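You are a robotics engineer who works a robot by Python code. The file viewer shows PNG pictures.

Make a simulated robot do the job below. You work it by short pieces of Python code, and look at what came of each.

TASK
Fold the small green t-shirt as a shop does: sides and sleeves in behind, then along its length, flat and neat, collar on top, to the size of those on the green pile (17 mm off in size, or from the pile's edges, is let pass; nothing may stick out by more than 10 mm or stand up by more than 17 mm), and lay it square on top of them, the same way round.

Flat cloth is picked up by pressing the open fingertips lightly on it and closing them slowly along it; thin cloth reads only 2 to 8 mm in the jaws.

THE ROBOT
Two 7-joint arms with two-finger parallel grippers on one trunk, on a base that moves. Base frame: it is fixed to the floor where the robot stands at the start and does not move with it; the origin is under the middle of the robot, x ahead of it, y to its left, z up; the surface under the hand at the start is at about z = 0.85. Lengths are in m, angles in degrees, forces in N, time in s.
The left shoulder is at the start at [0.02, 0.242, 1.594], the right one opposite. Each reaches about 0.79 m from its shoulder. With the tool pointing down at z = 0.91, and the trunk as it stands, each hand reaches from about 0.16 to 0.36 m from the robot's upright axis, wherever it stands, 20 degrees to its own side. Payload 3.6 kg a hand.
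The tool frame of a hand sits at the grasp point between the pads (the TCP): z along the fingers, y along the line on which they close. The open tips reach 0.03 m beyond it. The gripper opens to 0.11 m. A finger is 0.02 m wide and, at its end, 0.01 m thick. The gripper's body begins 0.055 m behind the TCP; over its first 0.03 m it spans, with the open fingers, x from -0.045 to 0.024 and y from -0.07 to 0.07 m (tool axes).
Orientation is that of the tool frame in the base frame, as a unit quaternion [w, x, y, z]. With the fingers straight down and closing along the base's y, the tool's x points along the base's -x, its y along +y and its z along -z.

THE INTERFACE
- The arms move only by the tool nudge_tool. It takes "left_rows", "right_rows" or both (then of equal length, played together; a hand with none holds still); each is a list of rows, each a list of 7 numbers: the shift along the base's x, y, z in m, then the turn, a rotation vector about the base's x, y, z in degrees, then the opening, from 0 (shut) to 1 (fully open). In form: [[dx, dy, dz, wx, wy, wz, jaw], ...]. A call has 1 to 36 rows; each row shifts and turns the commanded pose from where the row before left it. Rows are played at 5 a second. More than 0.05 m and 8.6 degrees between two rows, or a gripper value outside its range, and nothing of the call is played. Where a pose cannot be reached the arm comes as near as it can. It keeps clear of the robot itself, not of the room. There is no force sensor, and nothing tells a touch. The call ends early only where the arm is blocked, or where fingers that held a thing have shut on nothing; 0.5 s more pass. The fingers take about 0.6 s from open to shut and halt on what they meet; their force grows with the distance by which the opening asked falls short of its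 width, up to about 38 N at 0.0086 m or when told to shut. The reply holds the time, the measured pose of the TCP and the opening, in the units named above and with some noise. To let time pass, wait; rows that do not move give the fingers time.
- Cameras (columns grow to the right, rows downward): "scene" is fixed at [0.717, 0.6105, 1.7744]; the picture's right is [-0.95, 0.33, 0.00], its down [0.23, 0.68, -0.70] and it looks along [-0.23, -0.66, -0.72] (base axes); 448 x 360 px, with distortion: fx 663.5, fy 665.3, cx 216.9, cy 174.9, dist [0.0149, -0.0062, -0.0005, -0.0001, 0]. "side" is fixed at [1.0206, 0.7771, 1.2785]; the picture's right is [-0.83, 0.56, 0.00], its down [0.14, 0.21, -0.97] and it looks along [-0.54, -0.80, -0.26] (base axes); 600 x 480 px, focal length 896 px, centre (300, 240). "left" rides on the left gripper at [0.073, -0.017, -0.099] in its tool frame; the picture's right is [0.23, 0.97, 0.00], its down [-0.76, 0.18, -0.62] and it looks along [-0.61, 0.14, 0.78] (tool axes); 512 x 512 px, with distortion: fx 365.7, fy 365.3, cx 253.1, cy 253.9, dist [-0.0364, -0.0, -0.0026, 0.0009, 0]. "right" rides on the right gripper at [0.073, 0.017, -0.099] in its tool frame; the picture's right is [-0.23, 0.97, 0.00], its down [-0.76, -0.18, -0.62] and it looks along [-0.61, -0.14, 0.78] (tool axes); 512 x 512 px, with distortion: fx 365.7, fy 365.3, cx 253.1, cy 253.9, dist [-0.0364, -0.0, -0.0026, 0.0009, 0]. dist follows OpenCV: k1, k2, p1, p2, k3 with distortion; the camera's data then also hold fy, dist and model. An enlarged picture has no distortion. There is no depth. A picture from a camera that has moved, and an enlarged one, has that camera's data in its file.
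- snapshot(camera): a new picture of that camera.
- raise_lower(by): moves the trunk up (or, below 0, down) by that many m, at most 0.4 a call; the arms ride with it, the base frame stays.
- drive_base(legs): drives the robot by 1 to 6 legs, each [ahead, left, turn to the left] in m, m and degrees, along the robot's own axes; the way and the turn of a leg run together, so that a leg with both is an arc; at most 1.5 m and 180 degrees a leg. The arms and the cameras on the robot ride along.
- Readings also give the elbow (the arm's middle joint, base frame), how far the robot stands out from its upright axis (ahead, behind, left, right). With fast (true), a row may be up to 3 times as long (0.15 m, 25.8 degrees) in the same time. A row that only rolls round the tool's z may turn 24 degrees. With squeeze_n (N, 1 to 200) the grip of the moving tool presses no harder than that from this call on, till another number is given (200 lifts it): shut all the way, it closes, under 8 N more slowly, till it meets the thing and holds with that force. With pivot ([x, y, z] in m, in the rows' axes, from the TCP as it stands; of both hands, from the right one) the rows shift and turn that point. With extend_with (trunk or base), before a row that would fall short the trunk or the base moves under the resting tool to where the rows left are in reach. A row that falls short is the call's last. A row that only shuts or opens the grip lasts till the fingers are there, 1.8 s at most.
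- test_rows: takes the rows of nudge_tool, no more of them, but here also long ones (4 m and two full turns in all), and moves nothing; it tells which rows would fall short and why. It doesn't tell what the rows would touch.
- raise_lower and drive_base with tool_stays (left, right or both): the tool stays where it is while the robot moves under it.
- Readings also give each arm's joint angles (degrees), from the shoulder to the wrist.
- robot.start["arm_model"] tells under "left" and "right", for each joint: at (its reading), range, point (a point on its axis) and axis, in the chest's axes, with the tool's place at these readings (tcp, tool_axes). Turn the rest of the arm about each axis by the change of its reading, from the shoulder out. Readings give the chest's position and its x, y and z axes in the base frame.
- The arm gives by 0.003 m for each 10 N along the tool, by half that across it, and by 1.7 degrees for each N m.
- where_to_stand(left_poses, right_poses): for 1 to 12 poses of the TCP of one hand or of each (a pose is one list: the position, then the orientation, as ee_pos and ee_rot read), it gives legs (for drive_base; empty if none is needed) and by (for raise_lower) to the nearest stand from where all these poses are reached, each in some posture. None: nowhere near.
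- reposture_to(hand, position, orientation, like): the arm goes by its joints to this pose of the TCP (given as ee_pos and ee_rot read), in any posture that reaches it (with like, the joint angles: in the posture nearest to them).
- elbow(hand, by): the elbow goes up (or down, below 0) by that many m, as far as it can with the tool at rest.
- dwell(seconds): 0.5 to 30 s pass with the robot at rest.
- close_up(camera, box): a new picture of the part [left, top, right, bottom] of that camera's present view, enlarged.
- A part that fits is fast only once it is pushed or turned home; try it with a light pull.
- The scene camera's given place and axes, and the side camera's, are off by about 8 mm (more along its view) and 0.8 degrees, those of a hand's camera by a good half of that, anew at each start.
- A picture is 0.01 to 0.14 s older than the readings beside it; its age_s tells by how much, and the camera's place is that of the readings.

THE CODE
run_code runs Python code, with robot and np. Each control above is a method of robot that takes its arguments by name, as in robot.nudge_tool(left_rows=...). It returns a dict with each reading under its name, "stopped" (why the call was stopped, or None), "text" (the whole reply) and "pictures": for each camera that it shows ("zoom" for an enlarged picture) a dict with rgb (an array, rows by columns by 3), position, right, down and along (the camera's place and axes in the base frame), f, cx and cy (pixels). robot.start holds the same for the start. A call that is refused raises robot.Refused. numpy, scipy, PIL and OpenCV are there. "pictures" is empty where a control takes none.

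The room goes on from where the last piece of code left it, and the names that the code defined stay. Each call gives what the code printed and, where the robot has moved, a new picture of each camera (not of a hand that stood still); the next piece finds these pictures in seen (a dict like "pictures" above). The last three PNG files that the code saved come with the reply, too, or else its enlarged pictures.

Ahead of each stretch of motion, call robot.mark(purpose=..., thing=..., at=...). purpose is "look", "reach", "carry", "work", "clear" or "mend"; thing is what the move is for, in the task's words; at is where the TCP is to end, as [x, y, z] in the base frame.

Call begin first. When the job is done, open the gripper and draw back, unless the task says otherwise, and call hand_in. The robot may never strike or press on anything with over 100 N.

Request:
begin()

```text
The code runs in /workdir/runs/start0.
time_s: 0.0
left_ee_pos: [0.3909, 0.1301, 1.1299]
left_ee_rot: [0.003, 0.0, 1.0, -0.003]
left_gripper_width: 0.1098
left_joint angles: [12.5, -2.8, -17.1, 87.8, 45.0, -124.6, 61.1]
left_elbow: [0.114, 0.2179, 1.296]
right_ee_pos: [0.3732, -0.2478, 1.0628]
right_ee_rot: [0.002, 0.002, 1.0, -0.004]
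right_gripper_width: 0.1098
right_joint angles: [28.4, 36.4, -61.7, 82.5, 68.6, -84.3, 66.1]
right_elbow: [0.1591, -0.4058, 1.366]
trunk travel left (down, up): [-0.707, 0.056]
robot x, y, heading: [0.0007, 0.0036, -0.0]
stands out: [0.45, 0.27, 0.3, 0.48]
chest position: [0.0006, -0.0002, 1.5939]
chest axes: [[1.0, 0.0, -0.0012], [0.0, 1.0, 0.0001], [0.0012, -0.0001, 1.0]]
at 0 s; pictures: scene, right, left, side
```

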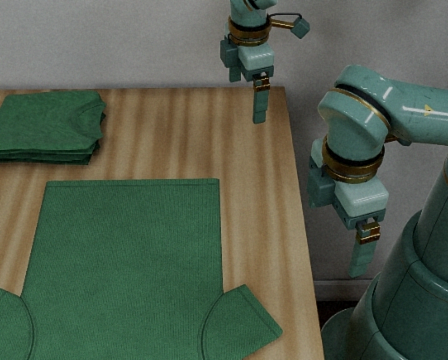

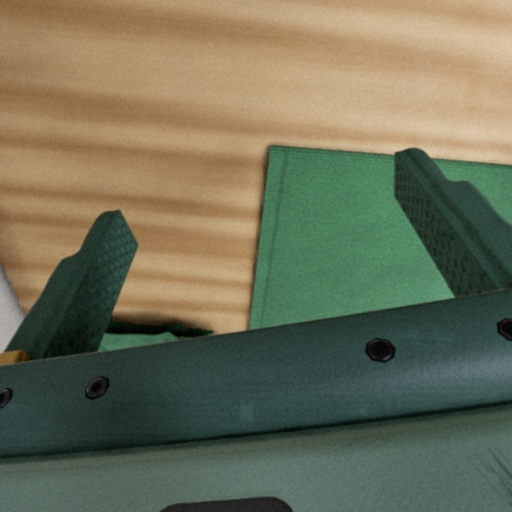

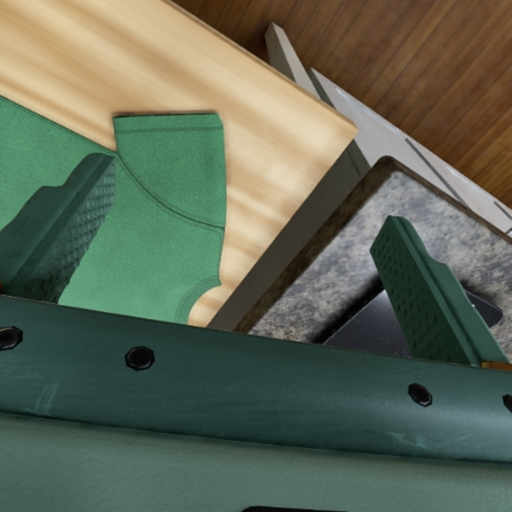

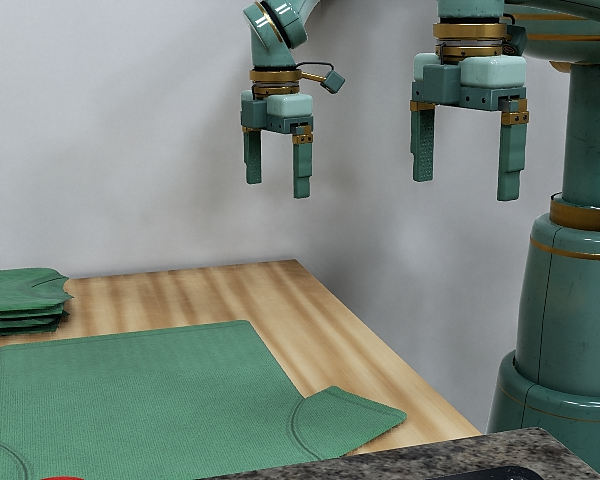

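```python
import cv2, pickle
from PIL import Image
S=robot.start
print(S.keys())
print(S['text'])
for k,v in S['pictures'].items():
    print(k,{a:(b if a!='rgb' else b.shape) for a,b in v.items()})
print(S['arm_model'])
import os; print(os.getcwd(), os.listdir('.'))
def up(name,rgb,s=3): Image.fromarray(rgb).resize((int(rgb.shape[1]*s),int(rgb.shape[0]*s)),Image.LANCZOS).save(name)
up('a.png',S['pictures']['scene']['rgb'],3)
up('b.png',S['pictures']['side']['rgb'],2)
```

```text
dict_keys(['stopped', 'text', 'time_s', 'left_ee_pos', 'left_ee_rot', 'left_gripper_width', 'left_joint angles', 'left_elbow', 'right_ee_pos', 'right_ee_rot', 'right_gripper_width', 'right_joint angles', 'right_elbow', 'trunk travel left (down, up)', 'robot x, y, heading', 'stands out', 'chest position', 'chest axes', 'pictures', 'arm_model'])
time_s: 0.0
left_ee_pos: [0.3909, 0.1301, 1.1299]
left_ee_rot: [0.003, 0.0, 1.0, -0.003]
left_gripper_width: 0.1098
left_joint angles: [12.5, -2.8, -17.1, 87.8, 45.0, -124.6, 61.1]
left_elbow: [0.114, 0.2179, 1.296]
right_ee_pos: [0.3732, -0.2478, 1.0628]
right_ee_rot: [0.002, 0.002, 1.0, -0.004]
right_gripper_width: 0.1098
right_joint angles: [28.4, 36.4, -61.7, 82.5, 68.6, -84.3, 66.1]
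right_elbow: [0.1591, -0.4058, 1.366]
trunk travel left (down, up): [-0.707, 0.056]
robot x, y, heading: [0.0007, 0.0036, -0.0]
stands out: [0.45, 0.27, 0.3, 0.48]
chest position: [0.0006, -0.0002, 1.5939]
chest axes: [[1.0, 0.0, -0.0012], [0.0, 1.0, 0.0001], [0.0012, -0.0001, 1.0]]
scene {'position': array([0.717 , 0.6105, 1.7744]), 'right': array([-0.9455,  0.3257,  0.    ]), 'down': array([ 0.2335,  0.6778, -0.6972]), 'along': array([-0.2271, -0.6592, -0.7168]), 'f': 663.5, 'cx': 216.9, 'cy': 174.9, 'fy': 665.3, 'dist': array([ 0.0149, -0.0062, -0.0005, -0.0001,  0.    ]), 'model': 'radial', 'age_s': 0.08, 'rgb': (360, 448, 3)}
right {'position': array([ 0.3002, -0.2291,  1.1606]), 'right': array([ 0.2295,  0.9733, -0.0063]), 'down': array([ 0.7582, -0.1747,  0.6282]), 'along': array([ 0.6102, -0.1489, -0.7781]), 'f': 365.7, 'cx': 253.1, 'cy': 253.9, 'fy': 365.3, 'dist': array([-0.0364, -0.    , -0.0026,  0.0009,  0.    ]), 'model': 'radial', 'age_s': 0.09, 'rgb': (512, 512, 3)}
left {'position': array([0.3188, 0.1143, 1.2288]), 'right': array([-0.2277,  0.9737, -0.0092]), 'down': array([0.7584, 0.1833, 0.6254]), 'along': array([ 0.6107,  0.1353, -0.7802]), 'f': 365.7, 'cx': 253.1, 'cy': 253.9, 'fy': 365.3, 'dist': array([-0.0364, -0.    , -0.0026,  0.0009,  0.    ]), 'model': 'radial', 'age_s': 0.087, 'rgb': (512, 512, 3)}
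side {'position': array([1.0206, 0.7771, 1.2785]), 'right': array([-0.8303,  0.5573,  0.    ]), 'down': array([ 0.1427,  0.2127, -0.9666]), 'along': array([-0.5387, -0.8026, -0.2561]), 'f': 895.7, 'cx': 300.0, 'cy': 240.0, 'age_s': 0.087, 'rgb': (480, 600, 3)}
{'left': {'at': [12.46, -2.79, -17.13, 87.85, 44.97, -124.58, 61.13], 'range': [[-66.0, 170.0], [-23.0, 147.0], [-147.0, 147.0], [2.0, 144.0], [-164.0, 164.0], [-164.0, 164.0], [-172.0, 172.0]], 'point': [[0.0195, 0.1738, 0.0002], [0.0195, 0.2419, 0.0002], [0.0397, 0.2373, -0.091], [0.1139, 0.2181, -0.2976], [0.2056, 0.1897, -0.3093], [0.3892, 0.1318, -0.2734], [0.3895, 0.1314, -0.3284]], 'axis': [[0.0, -1.0, 0.0001], [0.9764, 0.0, 0.216], [-0.2158, 0.0487, 0.9752], [-0.2977, -0.9545, -0.0182], [-0.9374, 0.2958, -0.1836], [-0.7618, -0.4137, 0.4985], [-0.0064, 0.0076, 1.0]], 'slides': [False, False, False, False, False, False, False], 'tcp': [0.3904, 0.1303, -0.4634], 'tool_axes': [[-1.0, 0.0007, -0.0064], [0.0008, 1.0, -0.0076], [0.0064, -0.0076, -1.0]]}, 'right': {'at': [28.4, 36.45, -61.71, 82.52, 68.6, -84.29, 66.09], 'range': [[-66.0, 170.0], [-23.0, 147.0], [-147.0, 147.0], [2.0, 144.0], [-164.0, 164.0], [-164.0, 164.0], [-172.0, 172.0]], 'point': [[0.0195, -0.1735, 0.0003], [0.0195, -0.2416, 0.0003], [0.0553, -0.2972, -0.0659], [0.1584, -0.4063, -0.2273], [0.2323, -0.3686, -0.2768], [0.3714, -0.2462, -0.3403], [0.3717, -0.2466, -0.3953]], 'axis': [[0.0, -1.0, 0.0001], [-0.8795, 0.0, -0.4759], [0.3828, -0.5941, -0.7074], [0.6404, -0.3812, 0.6667], [0.71, 0.6249, -0.3247], [0.7935, -0.3572, -0.4927], [0.0063, -0.007, -1.0]], 'slides': [False, False, False, False, False, False, False], 'tcp': [0.3726, -0.2475, -0.5303], 'tool_axes': [[-1.0, 0.0035, -0.0064], [0.0035, 1.0, -0.0069], [0.0063, -0.007, -1.0]]}}
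/workdir/runs/start0 ['now.json', '.link', '.new', '.mark', '.shown', 'printed.txt', 'pics']
at 0 s; pictures: a.png, b.png
```

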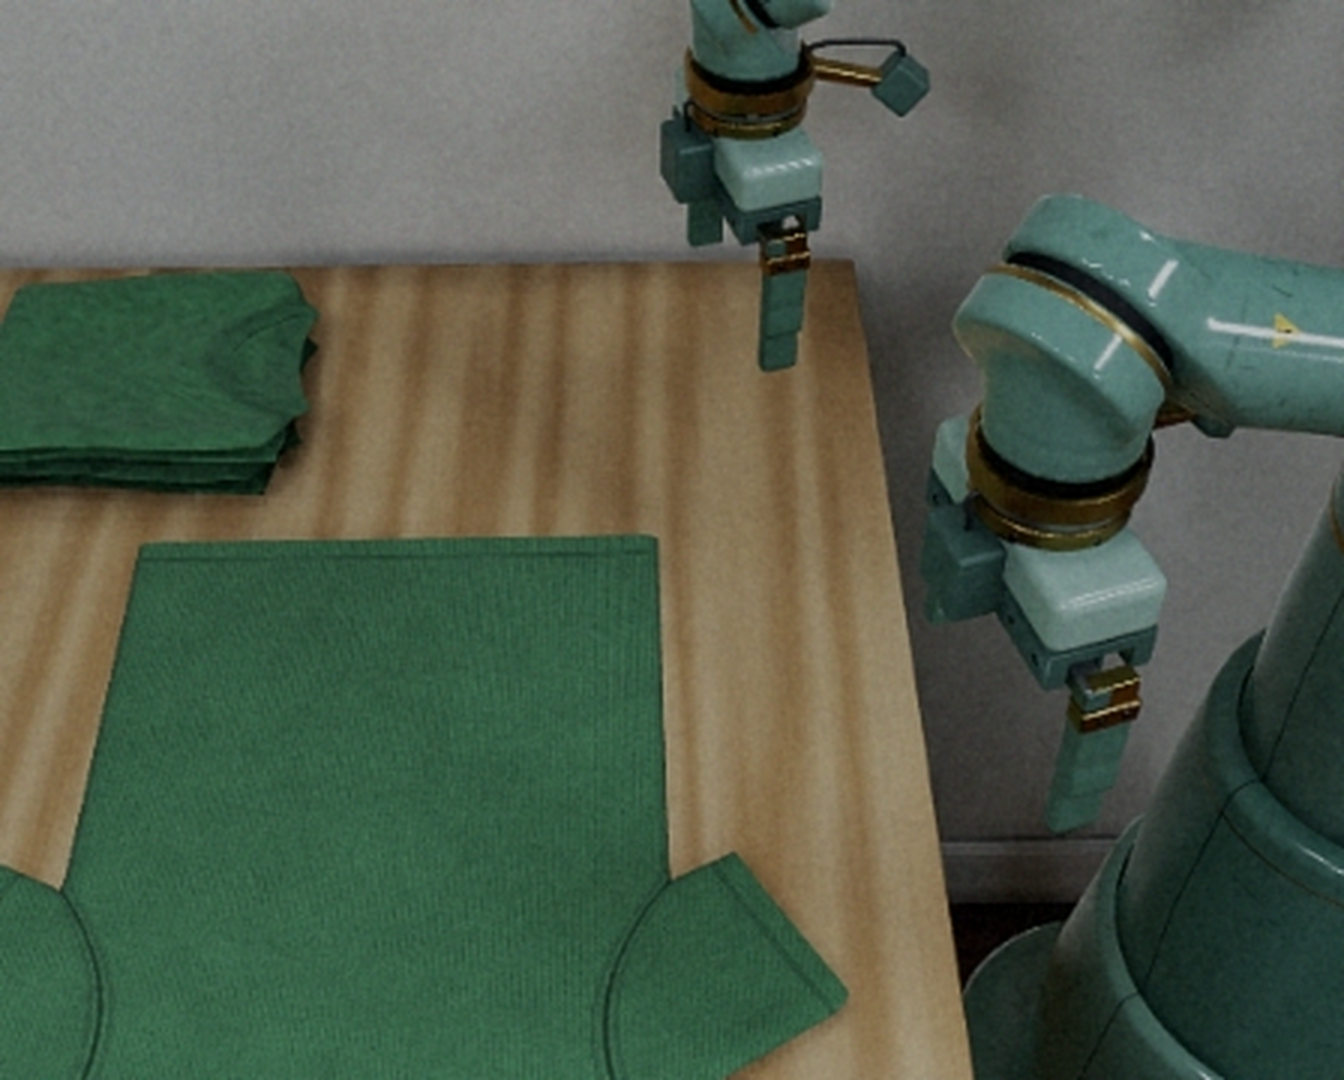

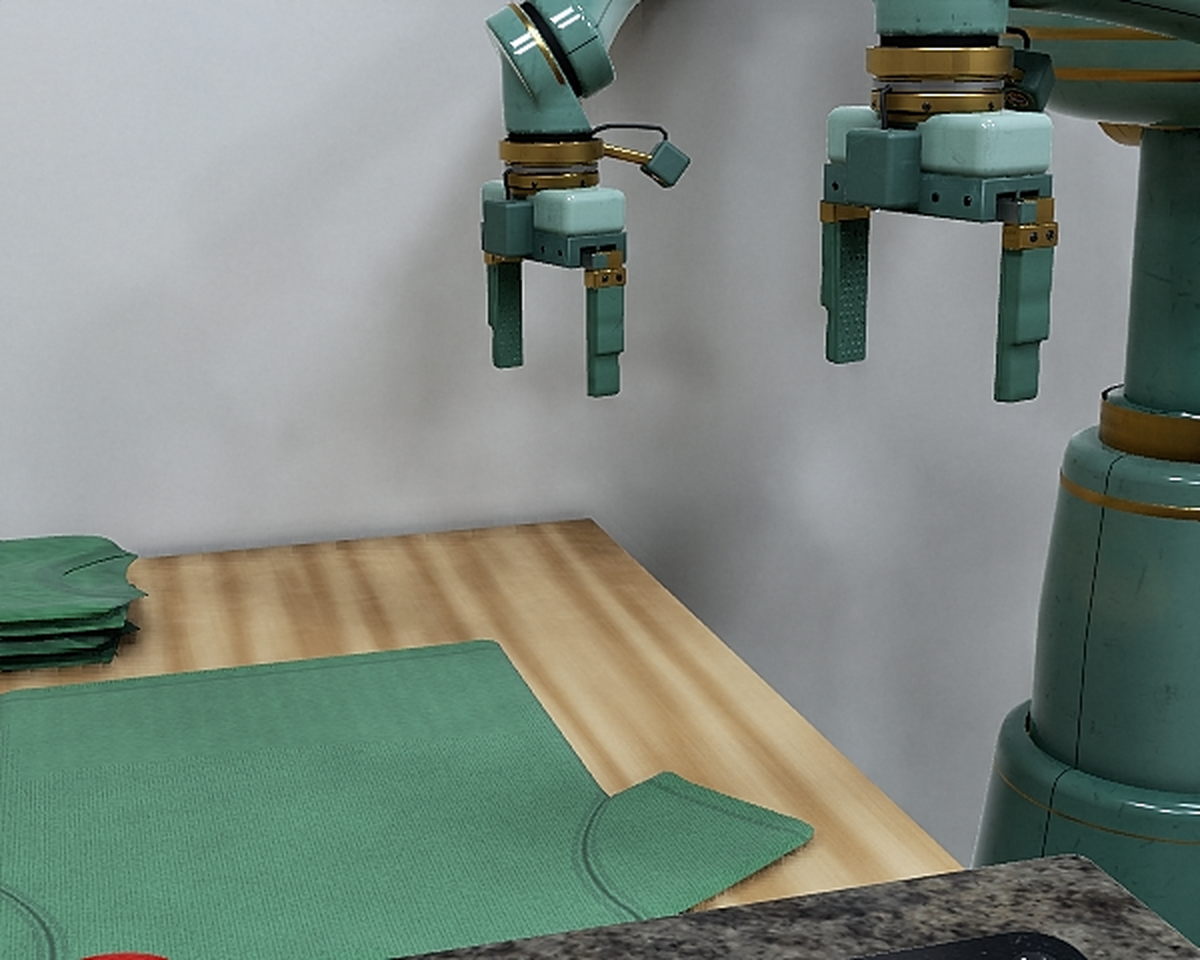

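```python
from scipy.spatial.transform import Rotation as Rot
def camR(c): return np.array([c['right'],c['down'],c['along']],float)
def proj(c,P):
    P=np.asarray(P,float); sh=P.shape[:-1]
    q=(P.reshape(-1,3)-np.array(c['position']))@camR(c).T
    z=q[:,2]; x=q[:,0]/z; y=q[:,1]/z
    d=c.get('dist')
    if d is not None:
        k1,k2,p1,p2,k3=d; r2=x*x+y*y; f=1+k1*r2+k2*r2**2+k3*r2**3
        x,y=x*f+2*p1*x*y+p2*(r2+2*x*x), y*f+p1*(r2+2*y*y)+2*p2*x*y
        bad=(r2>2.5)|(z<=0)
    else: bad=z<=0
    u=c['f']*x+c['cx']; v=c.get('fy',c['f'])*y+c['cy']
    u[bad]=-1e4; v[bad]=-1e4
    return np.stack([u,v],-1).reshape(sh+(2,))
def ray(c,uv):
    K=np.array([[c['f'],0,c['cx']],[0,c.get('fy',c['f']),c['cy']],[0,0,1]])
    d=c.get('dist'); d=np.zeros(5) if d is None else np.array(d,float)
    p=cv2.undistortPoints(np.array(uv,float).reshape(-1,1,2),K,d).reshape(-1,2)
    r=np.c_[p,np.ones(len(p))]@camR(c)
    return r/np.linalg.norm(r,axis=1,keepdims=True)
def onz(c,uv,z):
    r=ray(c,uv); o=np.array(c['position']); t=(z-o[2])/r[:,2]
    return o+r*t[:,None]
def tri(cs,uvs):
    A=np.zeros((3,3)); b=np.zeros(3); L=[]
    for c,uv in zip(cs,uvs):
        r=ray(c,uv)[0]; M=np.eye(3)-np.outer(r,r); A+=M; b+=M@np.array(c['position']); L.append((M,np.array(c['position'])))
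    p=np.linalg.solve(A,b)
    return p,[round(float(np.linalg.norm(M@(p-o))),4) for M,o in L]
def ortho(c,z,xr,yr,res=0.001,grid=0.05):
    # image: up = +x, left = +y
    xs=np.arange(xr[1],xr[0],-res); ys=np.arange(yr[1],yr[0],-res)
    X,Y=np.meshgrid(xs,ys,indexing='ij')
    uv=proj(c,np.stack([X,Y,np.full_like(X,z)],-1)).astype(np.float32)
    im=cv2.remap(c['rgb'],uv[...,0],uv[...,1],cv2.INTER_CUBIC)
    if grid:
        ov=im.copy()
        for x in np.arange(np.ceil(xr[0]/grid)*grid,xr[1],grid):
            r=int(round((xr[1]-x)/res)); cv2.line(ov,(0,r),(im.shape[1],r),(255,255,255),1); cv2.putText(im,'%.2f'%x,(2,r-2),0,0.4,(255,255,0),1);cv2.putText(ov,'%.2f'%x,(2,r-2),0,0.4,(255,255,0),1)
        for y in np.arange(np.ceil(yr[0]/grid)*grid,yr[1],grid):
            r=int(round((yr[1]-y)/res)); cv2.line(ov,(r,0),(r,im.shape[0]),(255,255,255),1); cv2.putText(im,'%.2f'%y,(r+2,12),0,0.4,(255,255,0),1);cv2.putText(ov,'%.2f'%y,(r+2,12),0,0.4,(255,255,0),1)
        im=cv2.addWeighted(im,0.75,ov,0.25,0)
    return im
P0=S['pictures']
for n,k in zip('abc',['scene','left','right']):
    Image.fromarray(ortho(P0[k],0.85,(0.1,1.1),(-0.7,0.5))).save(n+'.png')
# triangulate
for nm,a,b in [('hemNear',(657/3,537/3),(497/2,641/2)),('pit',(670/3,880/3),(610/2,796/2)),('sl1',(735/3,853/3),(667/2,771/2)),('sl2',(849/3,994/3),(815/2,832/2)),('tabcorner',(853/3,260/3),(592/2,518/2))]:
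    print(nm,tri([P0['scene'],P0['side']],[np.array(a)-0.33,np.array(b)-0.25]), onz(P0['scene'],np.array(a)-.33,0.85))
```

```text
hemNear (array([ 0.42808989, -0.22754433,  0.85465343]), [0.0035, 0.0035]) [[ 0.42419461 -0.22891745  0.85      ]]
pit (array([0.50591222, 0.02315951, 0.85561203]), [0.002, 0.002]) [[0.50325448 0.02112944 0.85      ]]
sl1 (array([0.46677132, 0.02173368, 0.86047314]), [0.0014, 0.0014]) [[0.46298693 0.01607991 0.85      ]]
sl2 (array([0.44060469, 0.12030145, 0.85542255]), [0.0021, 0.0021]) [[0.43766565 0.11906947 0.85      ]]
tabcorner (array([ 0.19705922, -0.45385991,  0.85133945]), [0.0053, 0.0053]) [[ 0.19300733 -0.45076961  0.85      ]]
at 0 s; pictures: a.png, b.png, c.png
```

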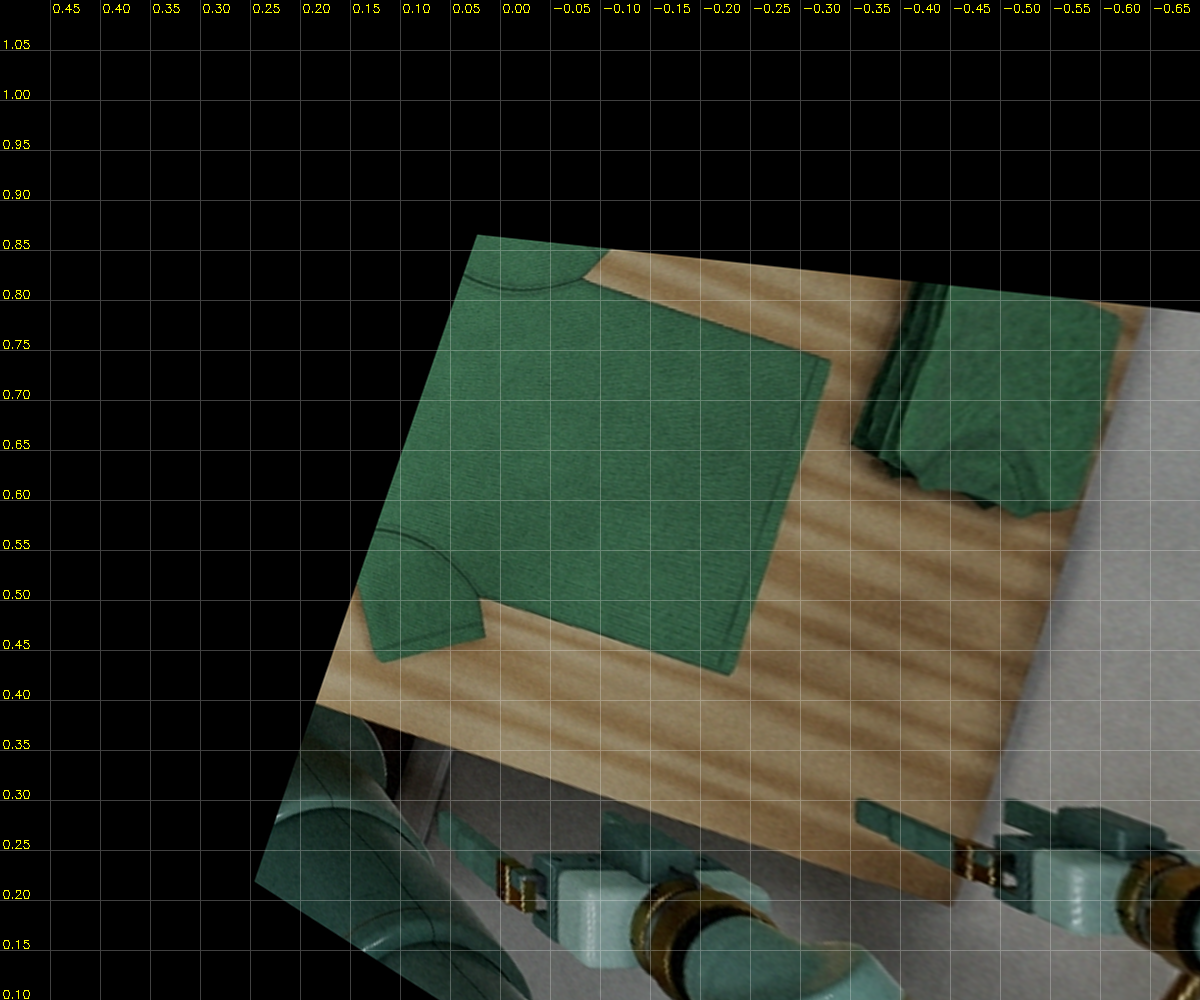

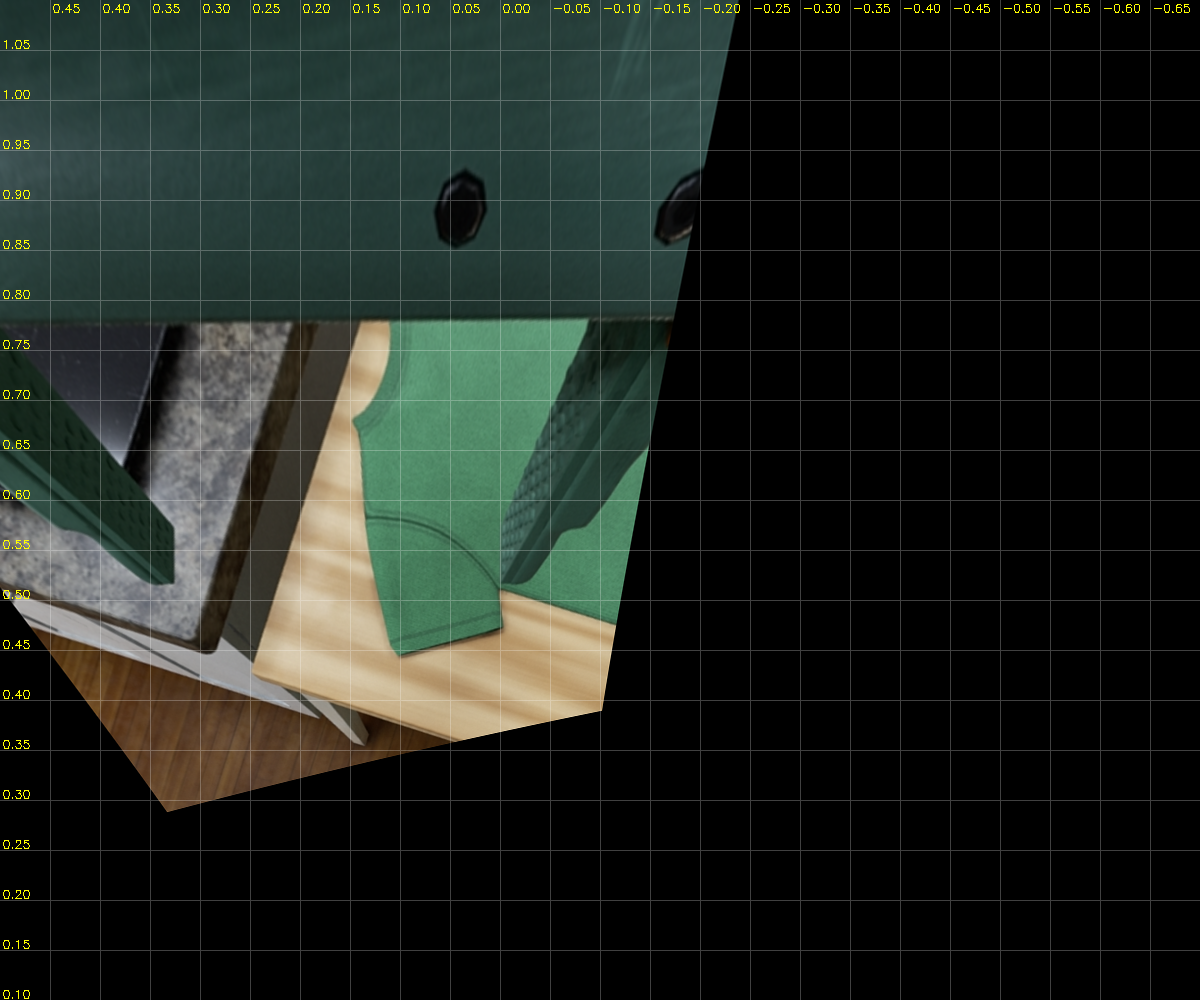

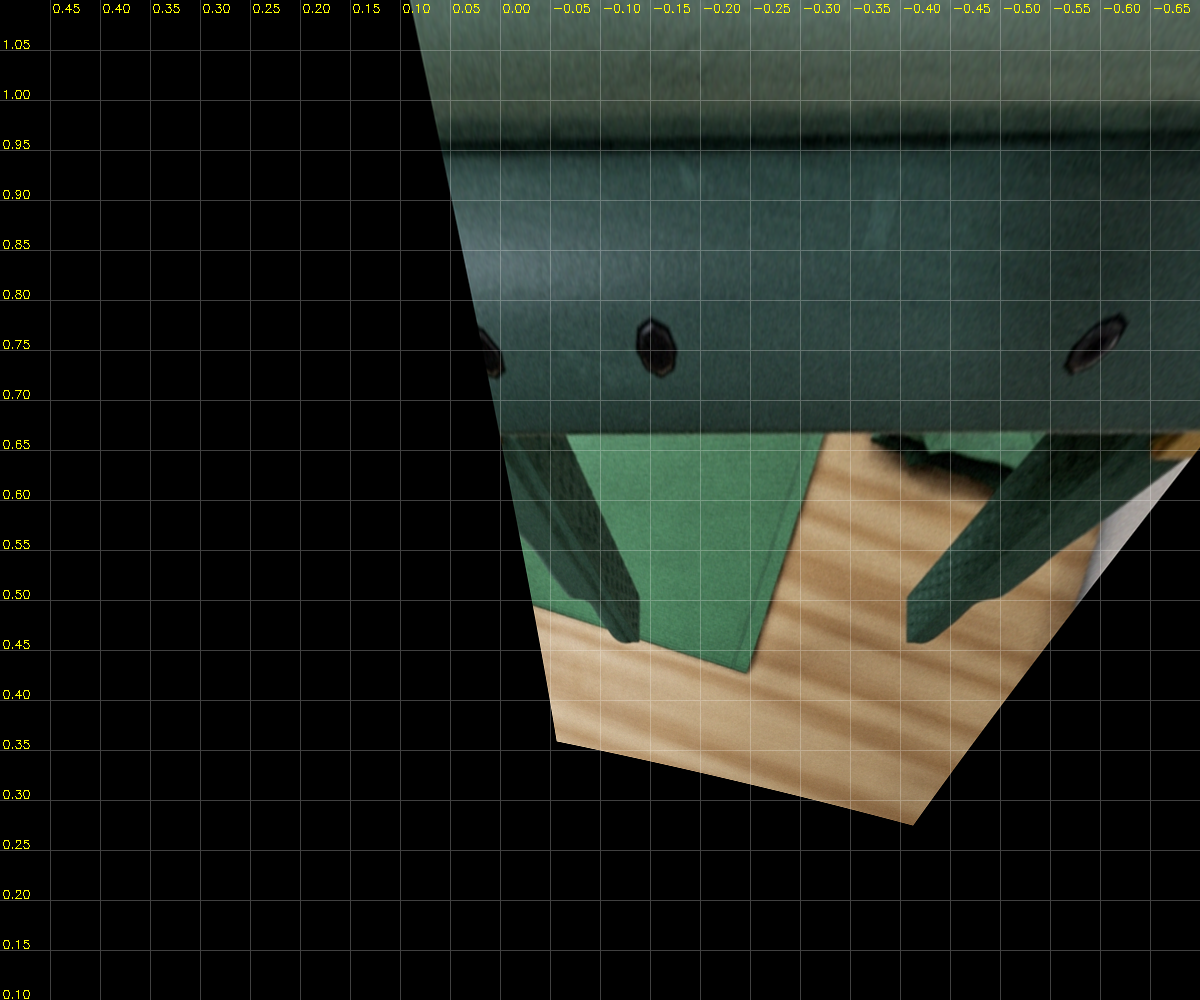

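```python
def zoom(cam,box,name=None):
    r=robot.close_up(camera=cam,box=list(box)); z=r['pictures']['zoom']
    if name: Image.fromarray(z['rgb']).save(name)
    return z
Z={}
Z['pile_scene']=zoom('scene',[0,70,120,180],'a.png')
Z['pile_side']=zoom('side',[0,250,110,360],'b.png')
Z['collar']=zoom('left',[90,90,260,340],'c.png')
for k,z in Z.items(): print(k,{a:(b if a!='rgb' else b.shape) for a,b in z.items()})
```

```text
pile_scene {'position': array([0.717 , 0.6105, 1.7744]), 'right': array([-0.9455,  0.3257,  0.    ]), 'down': array([ 0.2335,  0.6778, -0.6972]), 'along': array([-0.2271, -0.6592, -0.7168]), 'f': 2169.4, 'cx': 736.1, 'cy': 341.6, 'age_s': 0.08, 'rgb': (358, 448, 3)}
pile_side {'position': array([1.0206, 0.7771, 1.2785]), 'right': array([-0.8303,  0.5573,  0.    ]), 'down': array([ 0.1427,  0.2127, -0.9666]), 'along': array([-0.5387, -0.8026, -0.2561]), 'f': 3908.5, 'cx': 1309.1, 'cy': -43.6, 'age_s': 0.087, 'rgb': (480, 600, 3)}
collar {'position': array([0.3188, 0.1143, 1.2288]), 'right': array([-0.2277,  0.9737, -0.0092]), 'down': array([0.7584, 0.1833, 0.6254]), 'along': array([ 0.6107,  0.1353, -0.7802]), 'f': 739.0, 'cx': 416.1, 'cy': 335.2, 'age_s': 0.087, 'rgb': (512, 512, 3)}
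at 0 s; pictures: a.png, b.png, c.png
```

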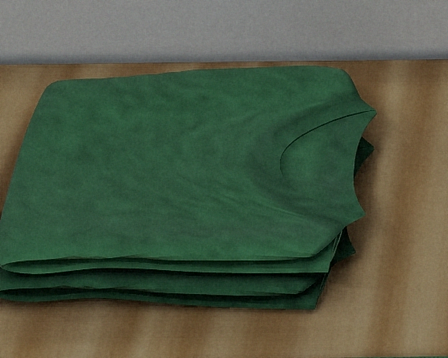

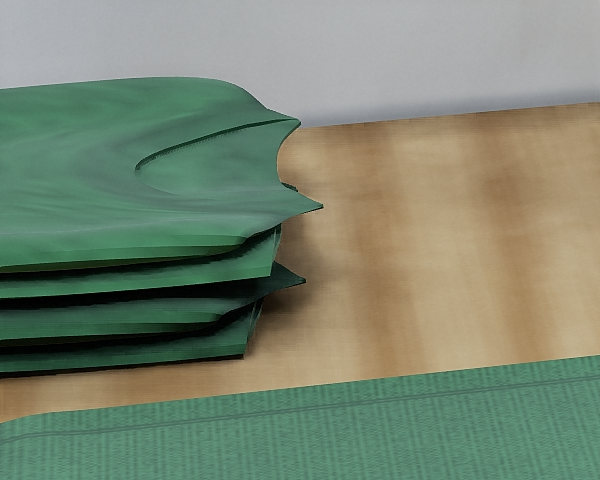

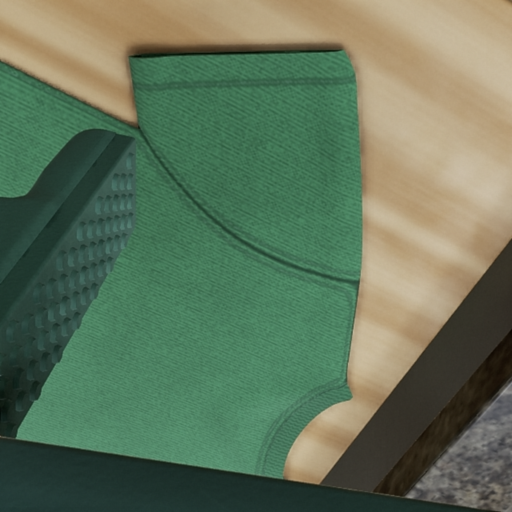

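```python
Z['foot']=zoom('scene',[288,160,448,360],'a.png')
Z['col']=zoom('side',[400,130,600,480],'b.png')
Z['leg']=zoom('left',[230,0,512,260],'c.png')
```

```text
at 0 s; pictures: a.png, b.png, c.png
```

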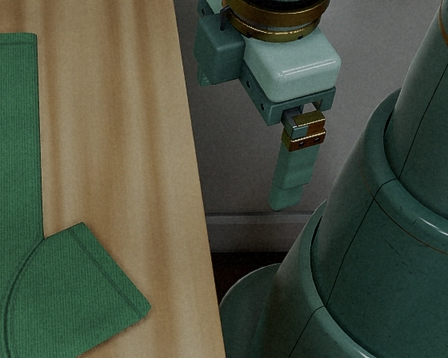

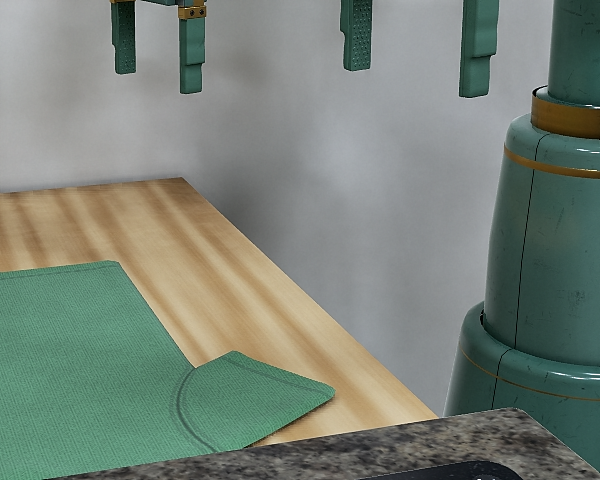

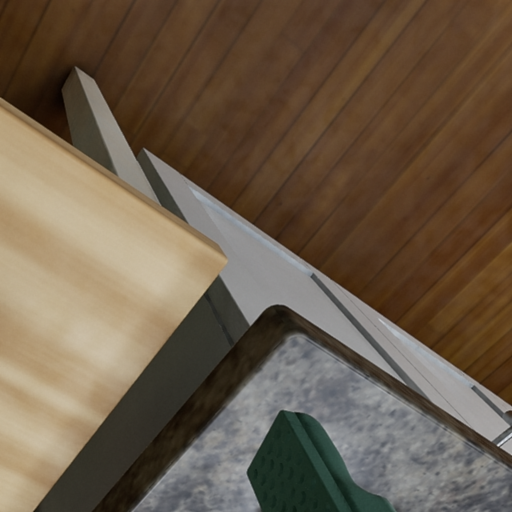

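```python
TH=np.radians(-17.6)
U=np.array([np.cos(TH),np.sin(TH),0]); V=np.array([-np.sin(TH),np.cos(TH),0]); W=np.array([0,0,1.])
RT=np.array([U,V,W]).T
def T(p): return np.asarray(p,float)@RT      # base -> table
def B(p): return np.asarray(p,float)@RT.T    # table -> base
np.set_printoptions(precision=4,suppress=True,linewidth=150)
print('wall foot',T(onz(Z['foot'],[(215,254),(270,252)],0)))
print('table corner R',T(onz(P0['scene'],[(284,86.3),(320,359)],0.85)))
print('table corner L',T(onz(Z['leg'],[(226,262),(0,98),(36,511)],0.85)))
print('leg foot',T(onz(Z['leg'],[(76,67),(62,88),(92,80),(143,149)],0.0)))
p,e=tri([Z['leg'],Z['col']],[(278,305),(515,408)]); print('counter corner',T(p),e)
# column silhouettes: distance of ray to the robot's axis
def axdist(c,uv):
    r=ray(c,uv)[0];o=np.array(c['position']); t=-(o[:2]@r[:2])/(r[:2]@r[:2]); p=o+t*r; return np.linalg.norm(p[:2]),p[2]
for uv in [(552,40),(532,100),(507,135),(484,300),(464,322),(445,412)]: print(uv,axdist(Z['col'],uv))
for uv in [(312,215),(270,290),(258,350),(395,100),(365,125)]: print(uv,axdist(Z['foot'],uv))
print('base rim',onz(Z['foot'],[(220,310),(245,275),(278,265)],0.25))
for nm,a,b in [('tipR',(376,112),(301,121)),('tipL',(365,217),(324,206)),('hemL',(328,273),(270,275)),('bot',(316,309),(243,358)),('tipL2',(357,255),(306,281))]:
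    p,e=tri([Z['pile_scene'],Z['pile_side']],[a,b]); print(nm,T(p),e)
def quat(R):
    q=Rot.from_matrix(R).as_quat(); return [q[3],q[0],q[1],q[2]]
def Rq(q): return Rot.from_quat([q[1],q[2],q[3],q[0]]).as_matrix()
D=np.array([[-1,0,0],[0,1,0],[0,0,-1.]])
def ori(yaw=0,tilt=0,roll=0):
    # in table frame: yaw about z, then tool leans forward (tips away from robot, +u) by tilt, roll: tips toward +v
    return RT@Rot.from_euler('x',roll,degrees=True).as_matrix()@Rot.from_euler('y',-tilt,degrees=True).as_matrix()@Rot.from_euler('z',yaw,degrees=True).as_matrix()@D
def pose(p,R): return [float(a) for a in list(B(p))+quat(R)]
for u,tilt in [(0.5,0),(0.6,0),(0.7,0),(0.8,0),(0.88,0),(0.8,30),(0.88,30),(0.88,45)]:
    r=robot.where_to_stand(left_poses=[pose([u,0.27,0.88],ori(0,tilt))],right_poses=[pose([min(u,0.8),-0.08,0.88],ori(0,tilt))])
    print(u,tilt,r['text'])
```

```text
wall foot [[ 0.1505 -0.3637  0.    ]
 [ 0.0536 -0.3655  0.    ]]
table corner R [[ 0.3203 -0.3714  0.85  ]
 [ 0.3287  0.2956  0.85  ]]
table corner L [[0.334  0.367  0.85  ]
 [0.3284 0.2116 0.85  ]
 [0.5623 0.3706 0.85  ]]
leg foot [[0.3595 0.3106 0.    ]
 [0.396  0.3066 0.    ]
 [0.3613 0.3428 0.    ]
 [0.4014 0.4753 0.    ]]
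counter corner [0.3236 0.3876 0.9013] [0.0061, 0.0061]
(552, 40) (np.float64(0.04932632635454684), np.float64(1.0689984816873601))
(532, 100) (np.float64(0.06447402548592567), np.float64(1.0061847429118285))
(507, 135) (np.float64(0.08686982075840967), np.float64(0.9679821892348326))
(484, 300) (np.float64(0.09905507974839933), np.float64(0.7840764826422479))
(464, 322) (np.float64(0.1185778902585472), np.float64(0.7573043822732999))
(445, 412) (np.float64(0.13309314117663204), np.float64(0.6492001544356756))
(312, 215) (np.float64(0.14262491441271616), np.float64(0.5512592846632054))
(270, 290) (np.float64(0.1683082882052064), np.float64(0.37028028030684057))
(258, 350) (np.float64(0.16302297477989278), np.float64(0.21074393616430398))
(395, 100) (np.float64(0.09224442164282916), np.float64(0.7860895562982507))
(365, 125) (np.float64(0.11437159049827672), np.float64(0.7350279303107767))
base rim [[ 0.1637 -0.1616  0.25  ]
 [ 0.1034 -0.2031  0.25  ]
 [ 0.0491 -0.2027  0.25  ]]
tipR [ 0.7075 -0.2888  0.8759] [0.0033, 0.0033]
tipL [ 0.7045 -0.1868  0.8775] [0.0031, 0.0031]
hemL [ 0.7234 -0.1456  0.87  ] [0.0028, 0.0028]
bot [ 0.7333 -0.1395  0.8458] [0.0028, 0.0028]
tipL2 [ 0.7114 -0.1758  0.8563] [0.0036, 0.0036]
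0.5 0 legs: []
by: -0.5
0.6 0 legs: [[0.15, 0.0, 0.0]]
by: -0.4
0.7 0 legs: [[0.225, -0.075, 0.0]]
by: -0.4
0.8 0 legs: [[0.225, -0.075, 0.0], [0.0, 0.0, -15.0]]
by: -0.4
0.88 0 legs: [[1.2, -0.3, 0.0], [0.0, 0.0, -30.0]]
by: -0.4
0.8 30 legs: [[0.225, 0.0, 0.0], [0.0, 0.0, -15.0]]
by: -0.4
0.88 30 legs: [[0.225, -0.075, 0.0], [0.0, 0.0, -15.0]]
by: -0.4
0.88 45 legs: [[0.225, -0.075, 0.0], [0.0, 0.0, -15.0]]
by: -0.4
at 0 s; pictures: scene, side
```

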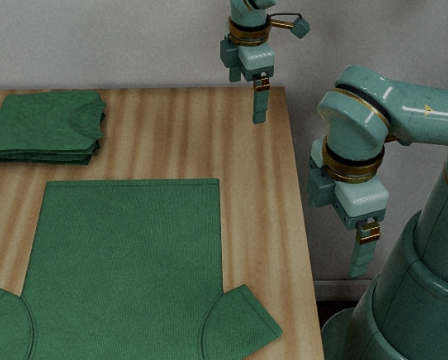

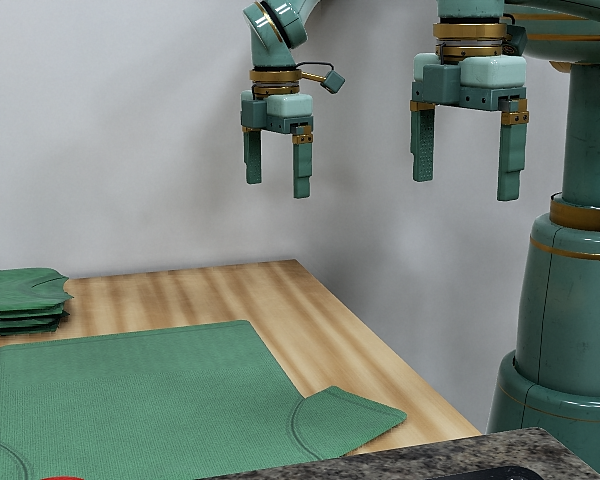

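```python
Z['torso']=zoom('side',[450,0,600,120],'a.png')
Z['base']=zoom('scene',[300,270,412,360],'b.png')
AM=S['arm_model']
def fk(side,q):
    m=AM[side]; R=np.eye(3); t=np.zeros(3); pts=[]
    for i in range(7):
        p=np.array(m['point'][i]); a=np.array(m['axis'][i]); a=a/np.linalg.norm(a)
        pts.append(R@p+t)
        Ri=Rot.from_rotvec(a*np.radians(q[i]-m['at'][i])).as_matrix()
        t=t+R@(p-Ri@p); R=R@Ri
    return R@np.array(m['tcp'])+t, R@np.array(m['tool_axes']).T, np.array(pts)
for s in ['left','right']:
    p,R,pts=fk(s,[0,0,0,0,0,0,0]); print(s,p,R,pts)
```

```text
left [ 0.0196  0.2418 -0.7898] [[-1.      0.      0.0001]
 [-0.      1.     -0.    ]
 [-0.0001 -0.     -1.    ]] [[ 0.0195  0.1738  0.0002]
 [ 0.0195  0.2419  0.0002]
 [ 0.0195  0.2419 -0.0933]
 [ 0.0487  0.2418 -0.3117]
 [ 0.0196  0.2418 -0.404 ]
 [ 0.0196  0.2419 -0.5998]
 [ 0.0196  0.2419 -0.6548]]
right [ 0.0199 -0.2415 -0.7897] [[-1.      0.0002  0.0003]
 [ 0.0002  1.     -0.0001]
 [-0.0004  0.     -1.    ]] [[ 0.0195 -0.1735  0.0003]
 [ 0.0195 -0.2416  0.0003]
 [ 0.0195 -0.2416 -0.0933]
 [ 0.0488 -0.2416 -0.3117]
 [ 0.0197 -0.2416 -0.4038]
 [ 0.0198 -0.2416 -0.5997]
 [ 0.0198 -0.2415 -0.6547]]
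at 0 s; pictures: a.png, b.png
```

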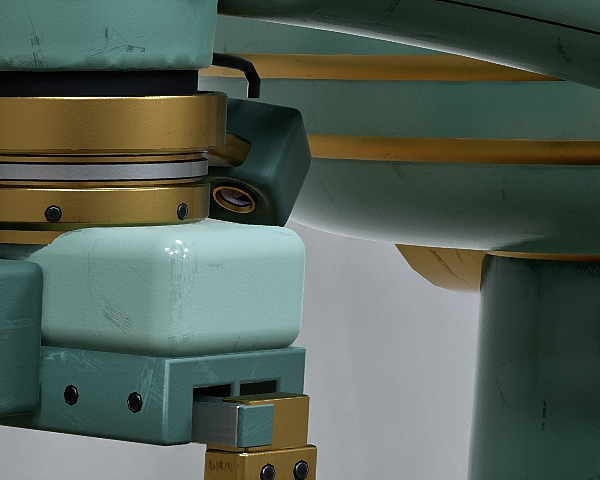

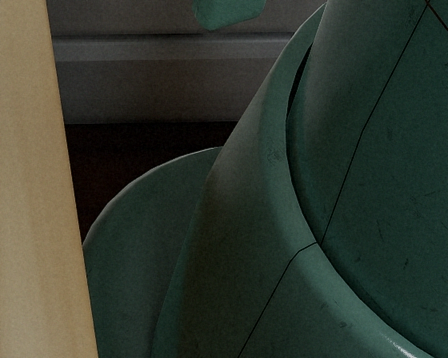

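```python
LOG=[]
cur=dict(S)
def upd(r):
    global cur
    for k,v in r.items():
        if k!='pictures': cur[k]=v
    LOG.append(r); return r
def st(r=None):
    if r is not None: upd(r)
    print('t',cur['time_s'],'stopped',cur['stopped'])
    for s in ['left','right']:
        R=RT.T@Rq(cur[s+'_ee_rot'])
        print(s,'tcp',T(cur[s+'_ee_pos']),'z',R[:,2].round(2),'y',R[:,1].round(2),'w',cur[s+'_gripper_width'],'elbow',T(cur[s+'_elbow']).round(3),'q',cur[s+'_joint angles'])
    b=cur['robot x, y, heading']; print('base',T([b[0],b[1],0])[:2],b[2]-np.degrees(TH),'chest',T(cur['chest position']),'out',cur['stands out'])
robot.mark(purpose='reach',thing='small green t-shirt',at=[float(a) for a in B([0.50,-0.18,1.063])])
r=robot.elbow(hand='right',by=-0.055); st(r)
if not r['stopped'] and T(r['right_elbow'])[1]>-0.31:
    d=B([0.13,0.07,0]); h=TH/2
    a=np.array([[np.cos(h),np.sin(h)],[-np.sin(h),np.cos(h)]])@d[:2]
    print(a)
    r=robot.drive_base(legs=[[float(a[0]),float(a[1]),-17.6]]); st(r); print(r['text'])
```

```text
t 1.2 stopped None
left tcp [0.3327 0.2426 1.13  ] z [ 0.01 -0.   -1.  ] y [-0.3   0.95 -0.01] w 0.1098 elbow [0.043 0.242 1.296] q [12.4, -2.9, -17.1, 88.0, 45.0, -124.8, 61.2]
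right tcp [ 0.4301 -0.1227  1.063 ] z [ 0.   -0.01 -1.  ] y [-0.3   0.95 -0.01] w 0.1098 elbow [ 0.208 -0.3    1.313] q [12.5, 22.7, -29.5, 82.5, 56.6, -100.4, 54.9]
base [-0.0004  0.0036] 17.6 chest [0.0005 0.0006 1.5933] out [0.45, 0.27, 0.3, 0.42]
[0.1392 0.0493]
t 3.5 stopped None
left tcp [0.5196 0.1994 1.1304] z [ 0.01 -0.01 -1.  ] y [ 0.    1.   -0.01] w 0.1098 elbow [0.245 0.287 1.296] q [12.4, -2.9, -17.1, 88.0, 45.0, -124.8, 61.2]
right tcp [ 0.5026 -0.1788  1.0633] z [ 0.   -0.01 -1.  ] y [ 0.    1.   -0.01] w 0.1098 elbow [ 0.239 -0.28   1.313] q [12.5, 22.9, -29.7, 82.6, 56.6, -100.2, 55.0]
base [0.1291 0.0702] 0.20000000000000284 chest [0.1294 0.0687 1.5933] out [0.45, 0.3, 0.3, 0.42]
time_s: 3.5
left_ee_pos: [0.5556, 0.0329, 1.1304]
left_ee_rot: [0.002, 0.153, 0.988, -0.004]
left_gripper_width: 0.1098
left_joint angles: [12.4, -2.9, -17.1, 88.0, 45.0, -124.8, 61.2]
left_elbow: [0.3199, 0.1998, 1.2959]
right_ee_pos: [0.425, -0.3224, 1.0633]
right_ee_rot: [0.001, 0.154, 0.988, -0.004]
right_gripper_width: 0.1098
right_joint angles: [12.5, 22.9, -29.7, 82.6, 56.6, -100.2, 55.0]
right_elbow: [0.143, -0.339, 1.3132]
trunk travel left (down, up): [-0.707, 0.056]
robot x, y, heading: [0.1443, 0.0279, -17.4]
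stands out: [0.45, 0.3, 0.3, 0.42]
chest position: [0.1441, 0.0264, 1.5933]
chest axes: [[0.9533, -0.302, -0.0001], [0.302, 0.9533, 0.0004], [-0.0001, -0.0004, 1.0]]
at 3 s; pictures: scene, right, left, side
```

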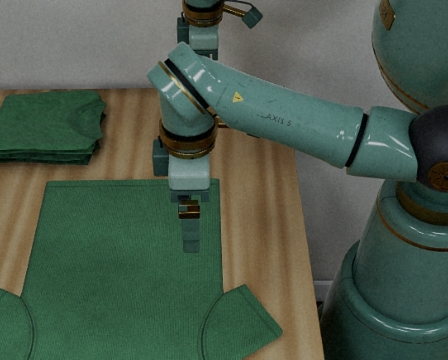

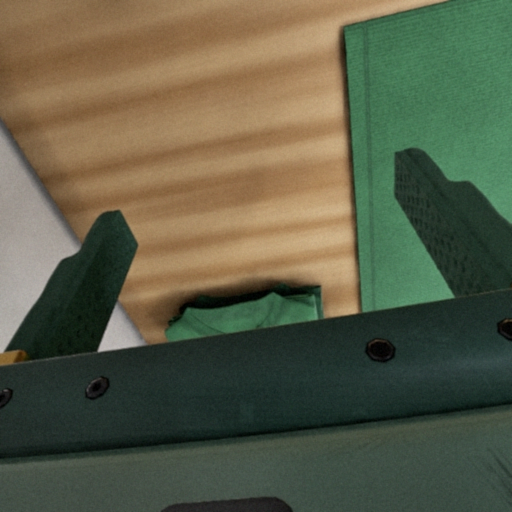

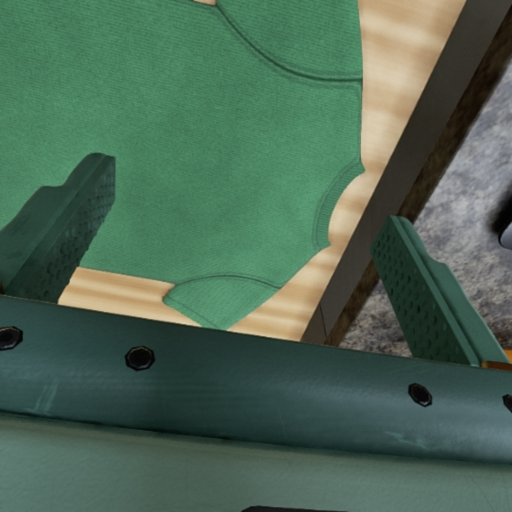

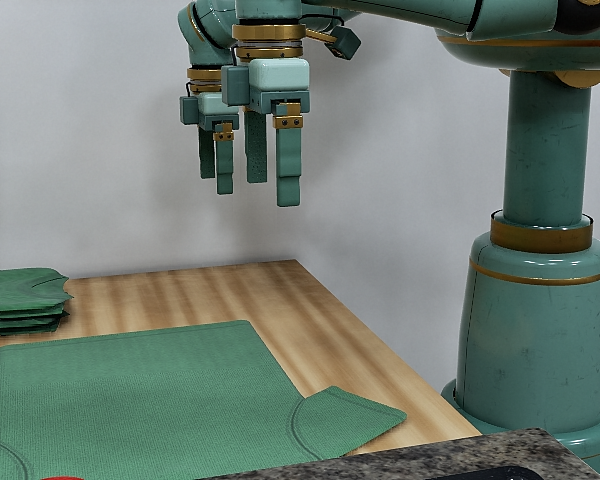

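```python
P1=dict(seen)
def orthoT(c,z,ur,vr,res=0.001,grid=0.05,gain=1.0):
    us=np.arange(ur[1],ur[0],-res); vs=np.arange(vr[1],vr[0],-res)
    X,Y=np.meshgrid(us,vs,indexing='ij')
    uv=proj(c,B(np.stack([X,Y,np.full_like(X,z)],-1))).astype(np.float32)
    im=cv2.remap(c['rgb'],uv[...,0],uv[...,1],cv2.INTER_CUBIC)
    im=np.clip(im*gain,0,255).astype(np.uint8)
    if grid:
        ov=im.copy()
        for x in np.arange(np.ceil(ur[0]/grid)*grid,ur[1],grid):
            r=int(round((ur[1]-x)/res)); cv2.line(ov,(0,r),(im.shape[1],r),(255,255,255),1)
            for o in (im,ov): cv2.putText(o,'%.2f'%x,(2,r-2),0,0.4,(255,255,0),1)
        for y in np.arange(np.ceil(vr[0]/grid)*grid,vr[1],grid):
            r=int(round((vr[1]-y)/res)); cv2.line(ov,(r,0),(r,im.shape[0]),(255,255,255),1)
            for o in (im,ov): cv2.putText(o,'%.2f'%y,(r+2,12),0,0.4,(255,255,0),1)
        im=cv2.addWeighted(im,0.78,ov,0.22,0)
    return im
def sv(n,im): Image.fromarray(im).save(n)
ur,vr=(0.3,1.0),(-0.45,0.45)
sv('a.png',np.vstack([orthoT(P0['left'],0.85,ur,vr),orthoT(P1['left'],0.85,ur,vr)]))
sv('b.png',np.vstack([orthoT(P0['right'],0.85,ur,vr),orthoT(P1['right'],0.85,ur,vr)]))
sv('c.png',np.vstack([orthoT(P0['scene'],0.85,ur,vr),orthoT(P0['side'],0.85,ur,vr)]))
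```

```text
at 3 s; pictures: a.png, b.png, c.png
```

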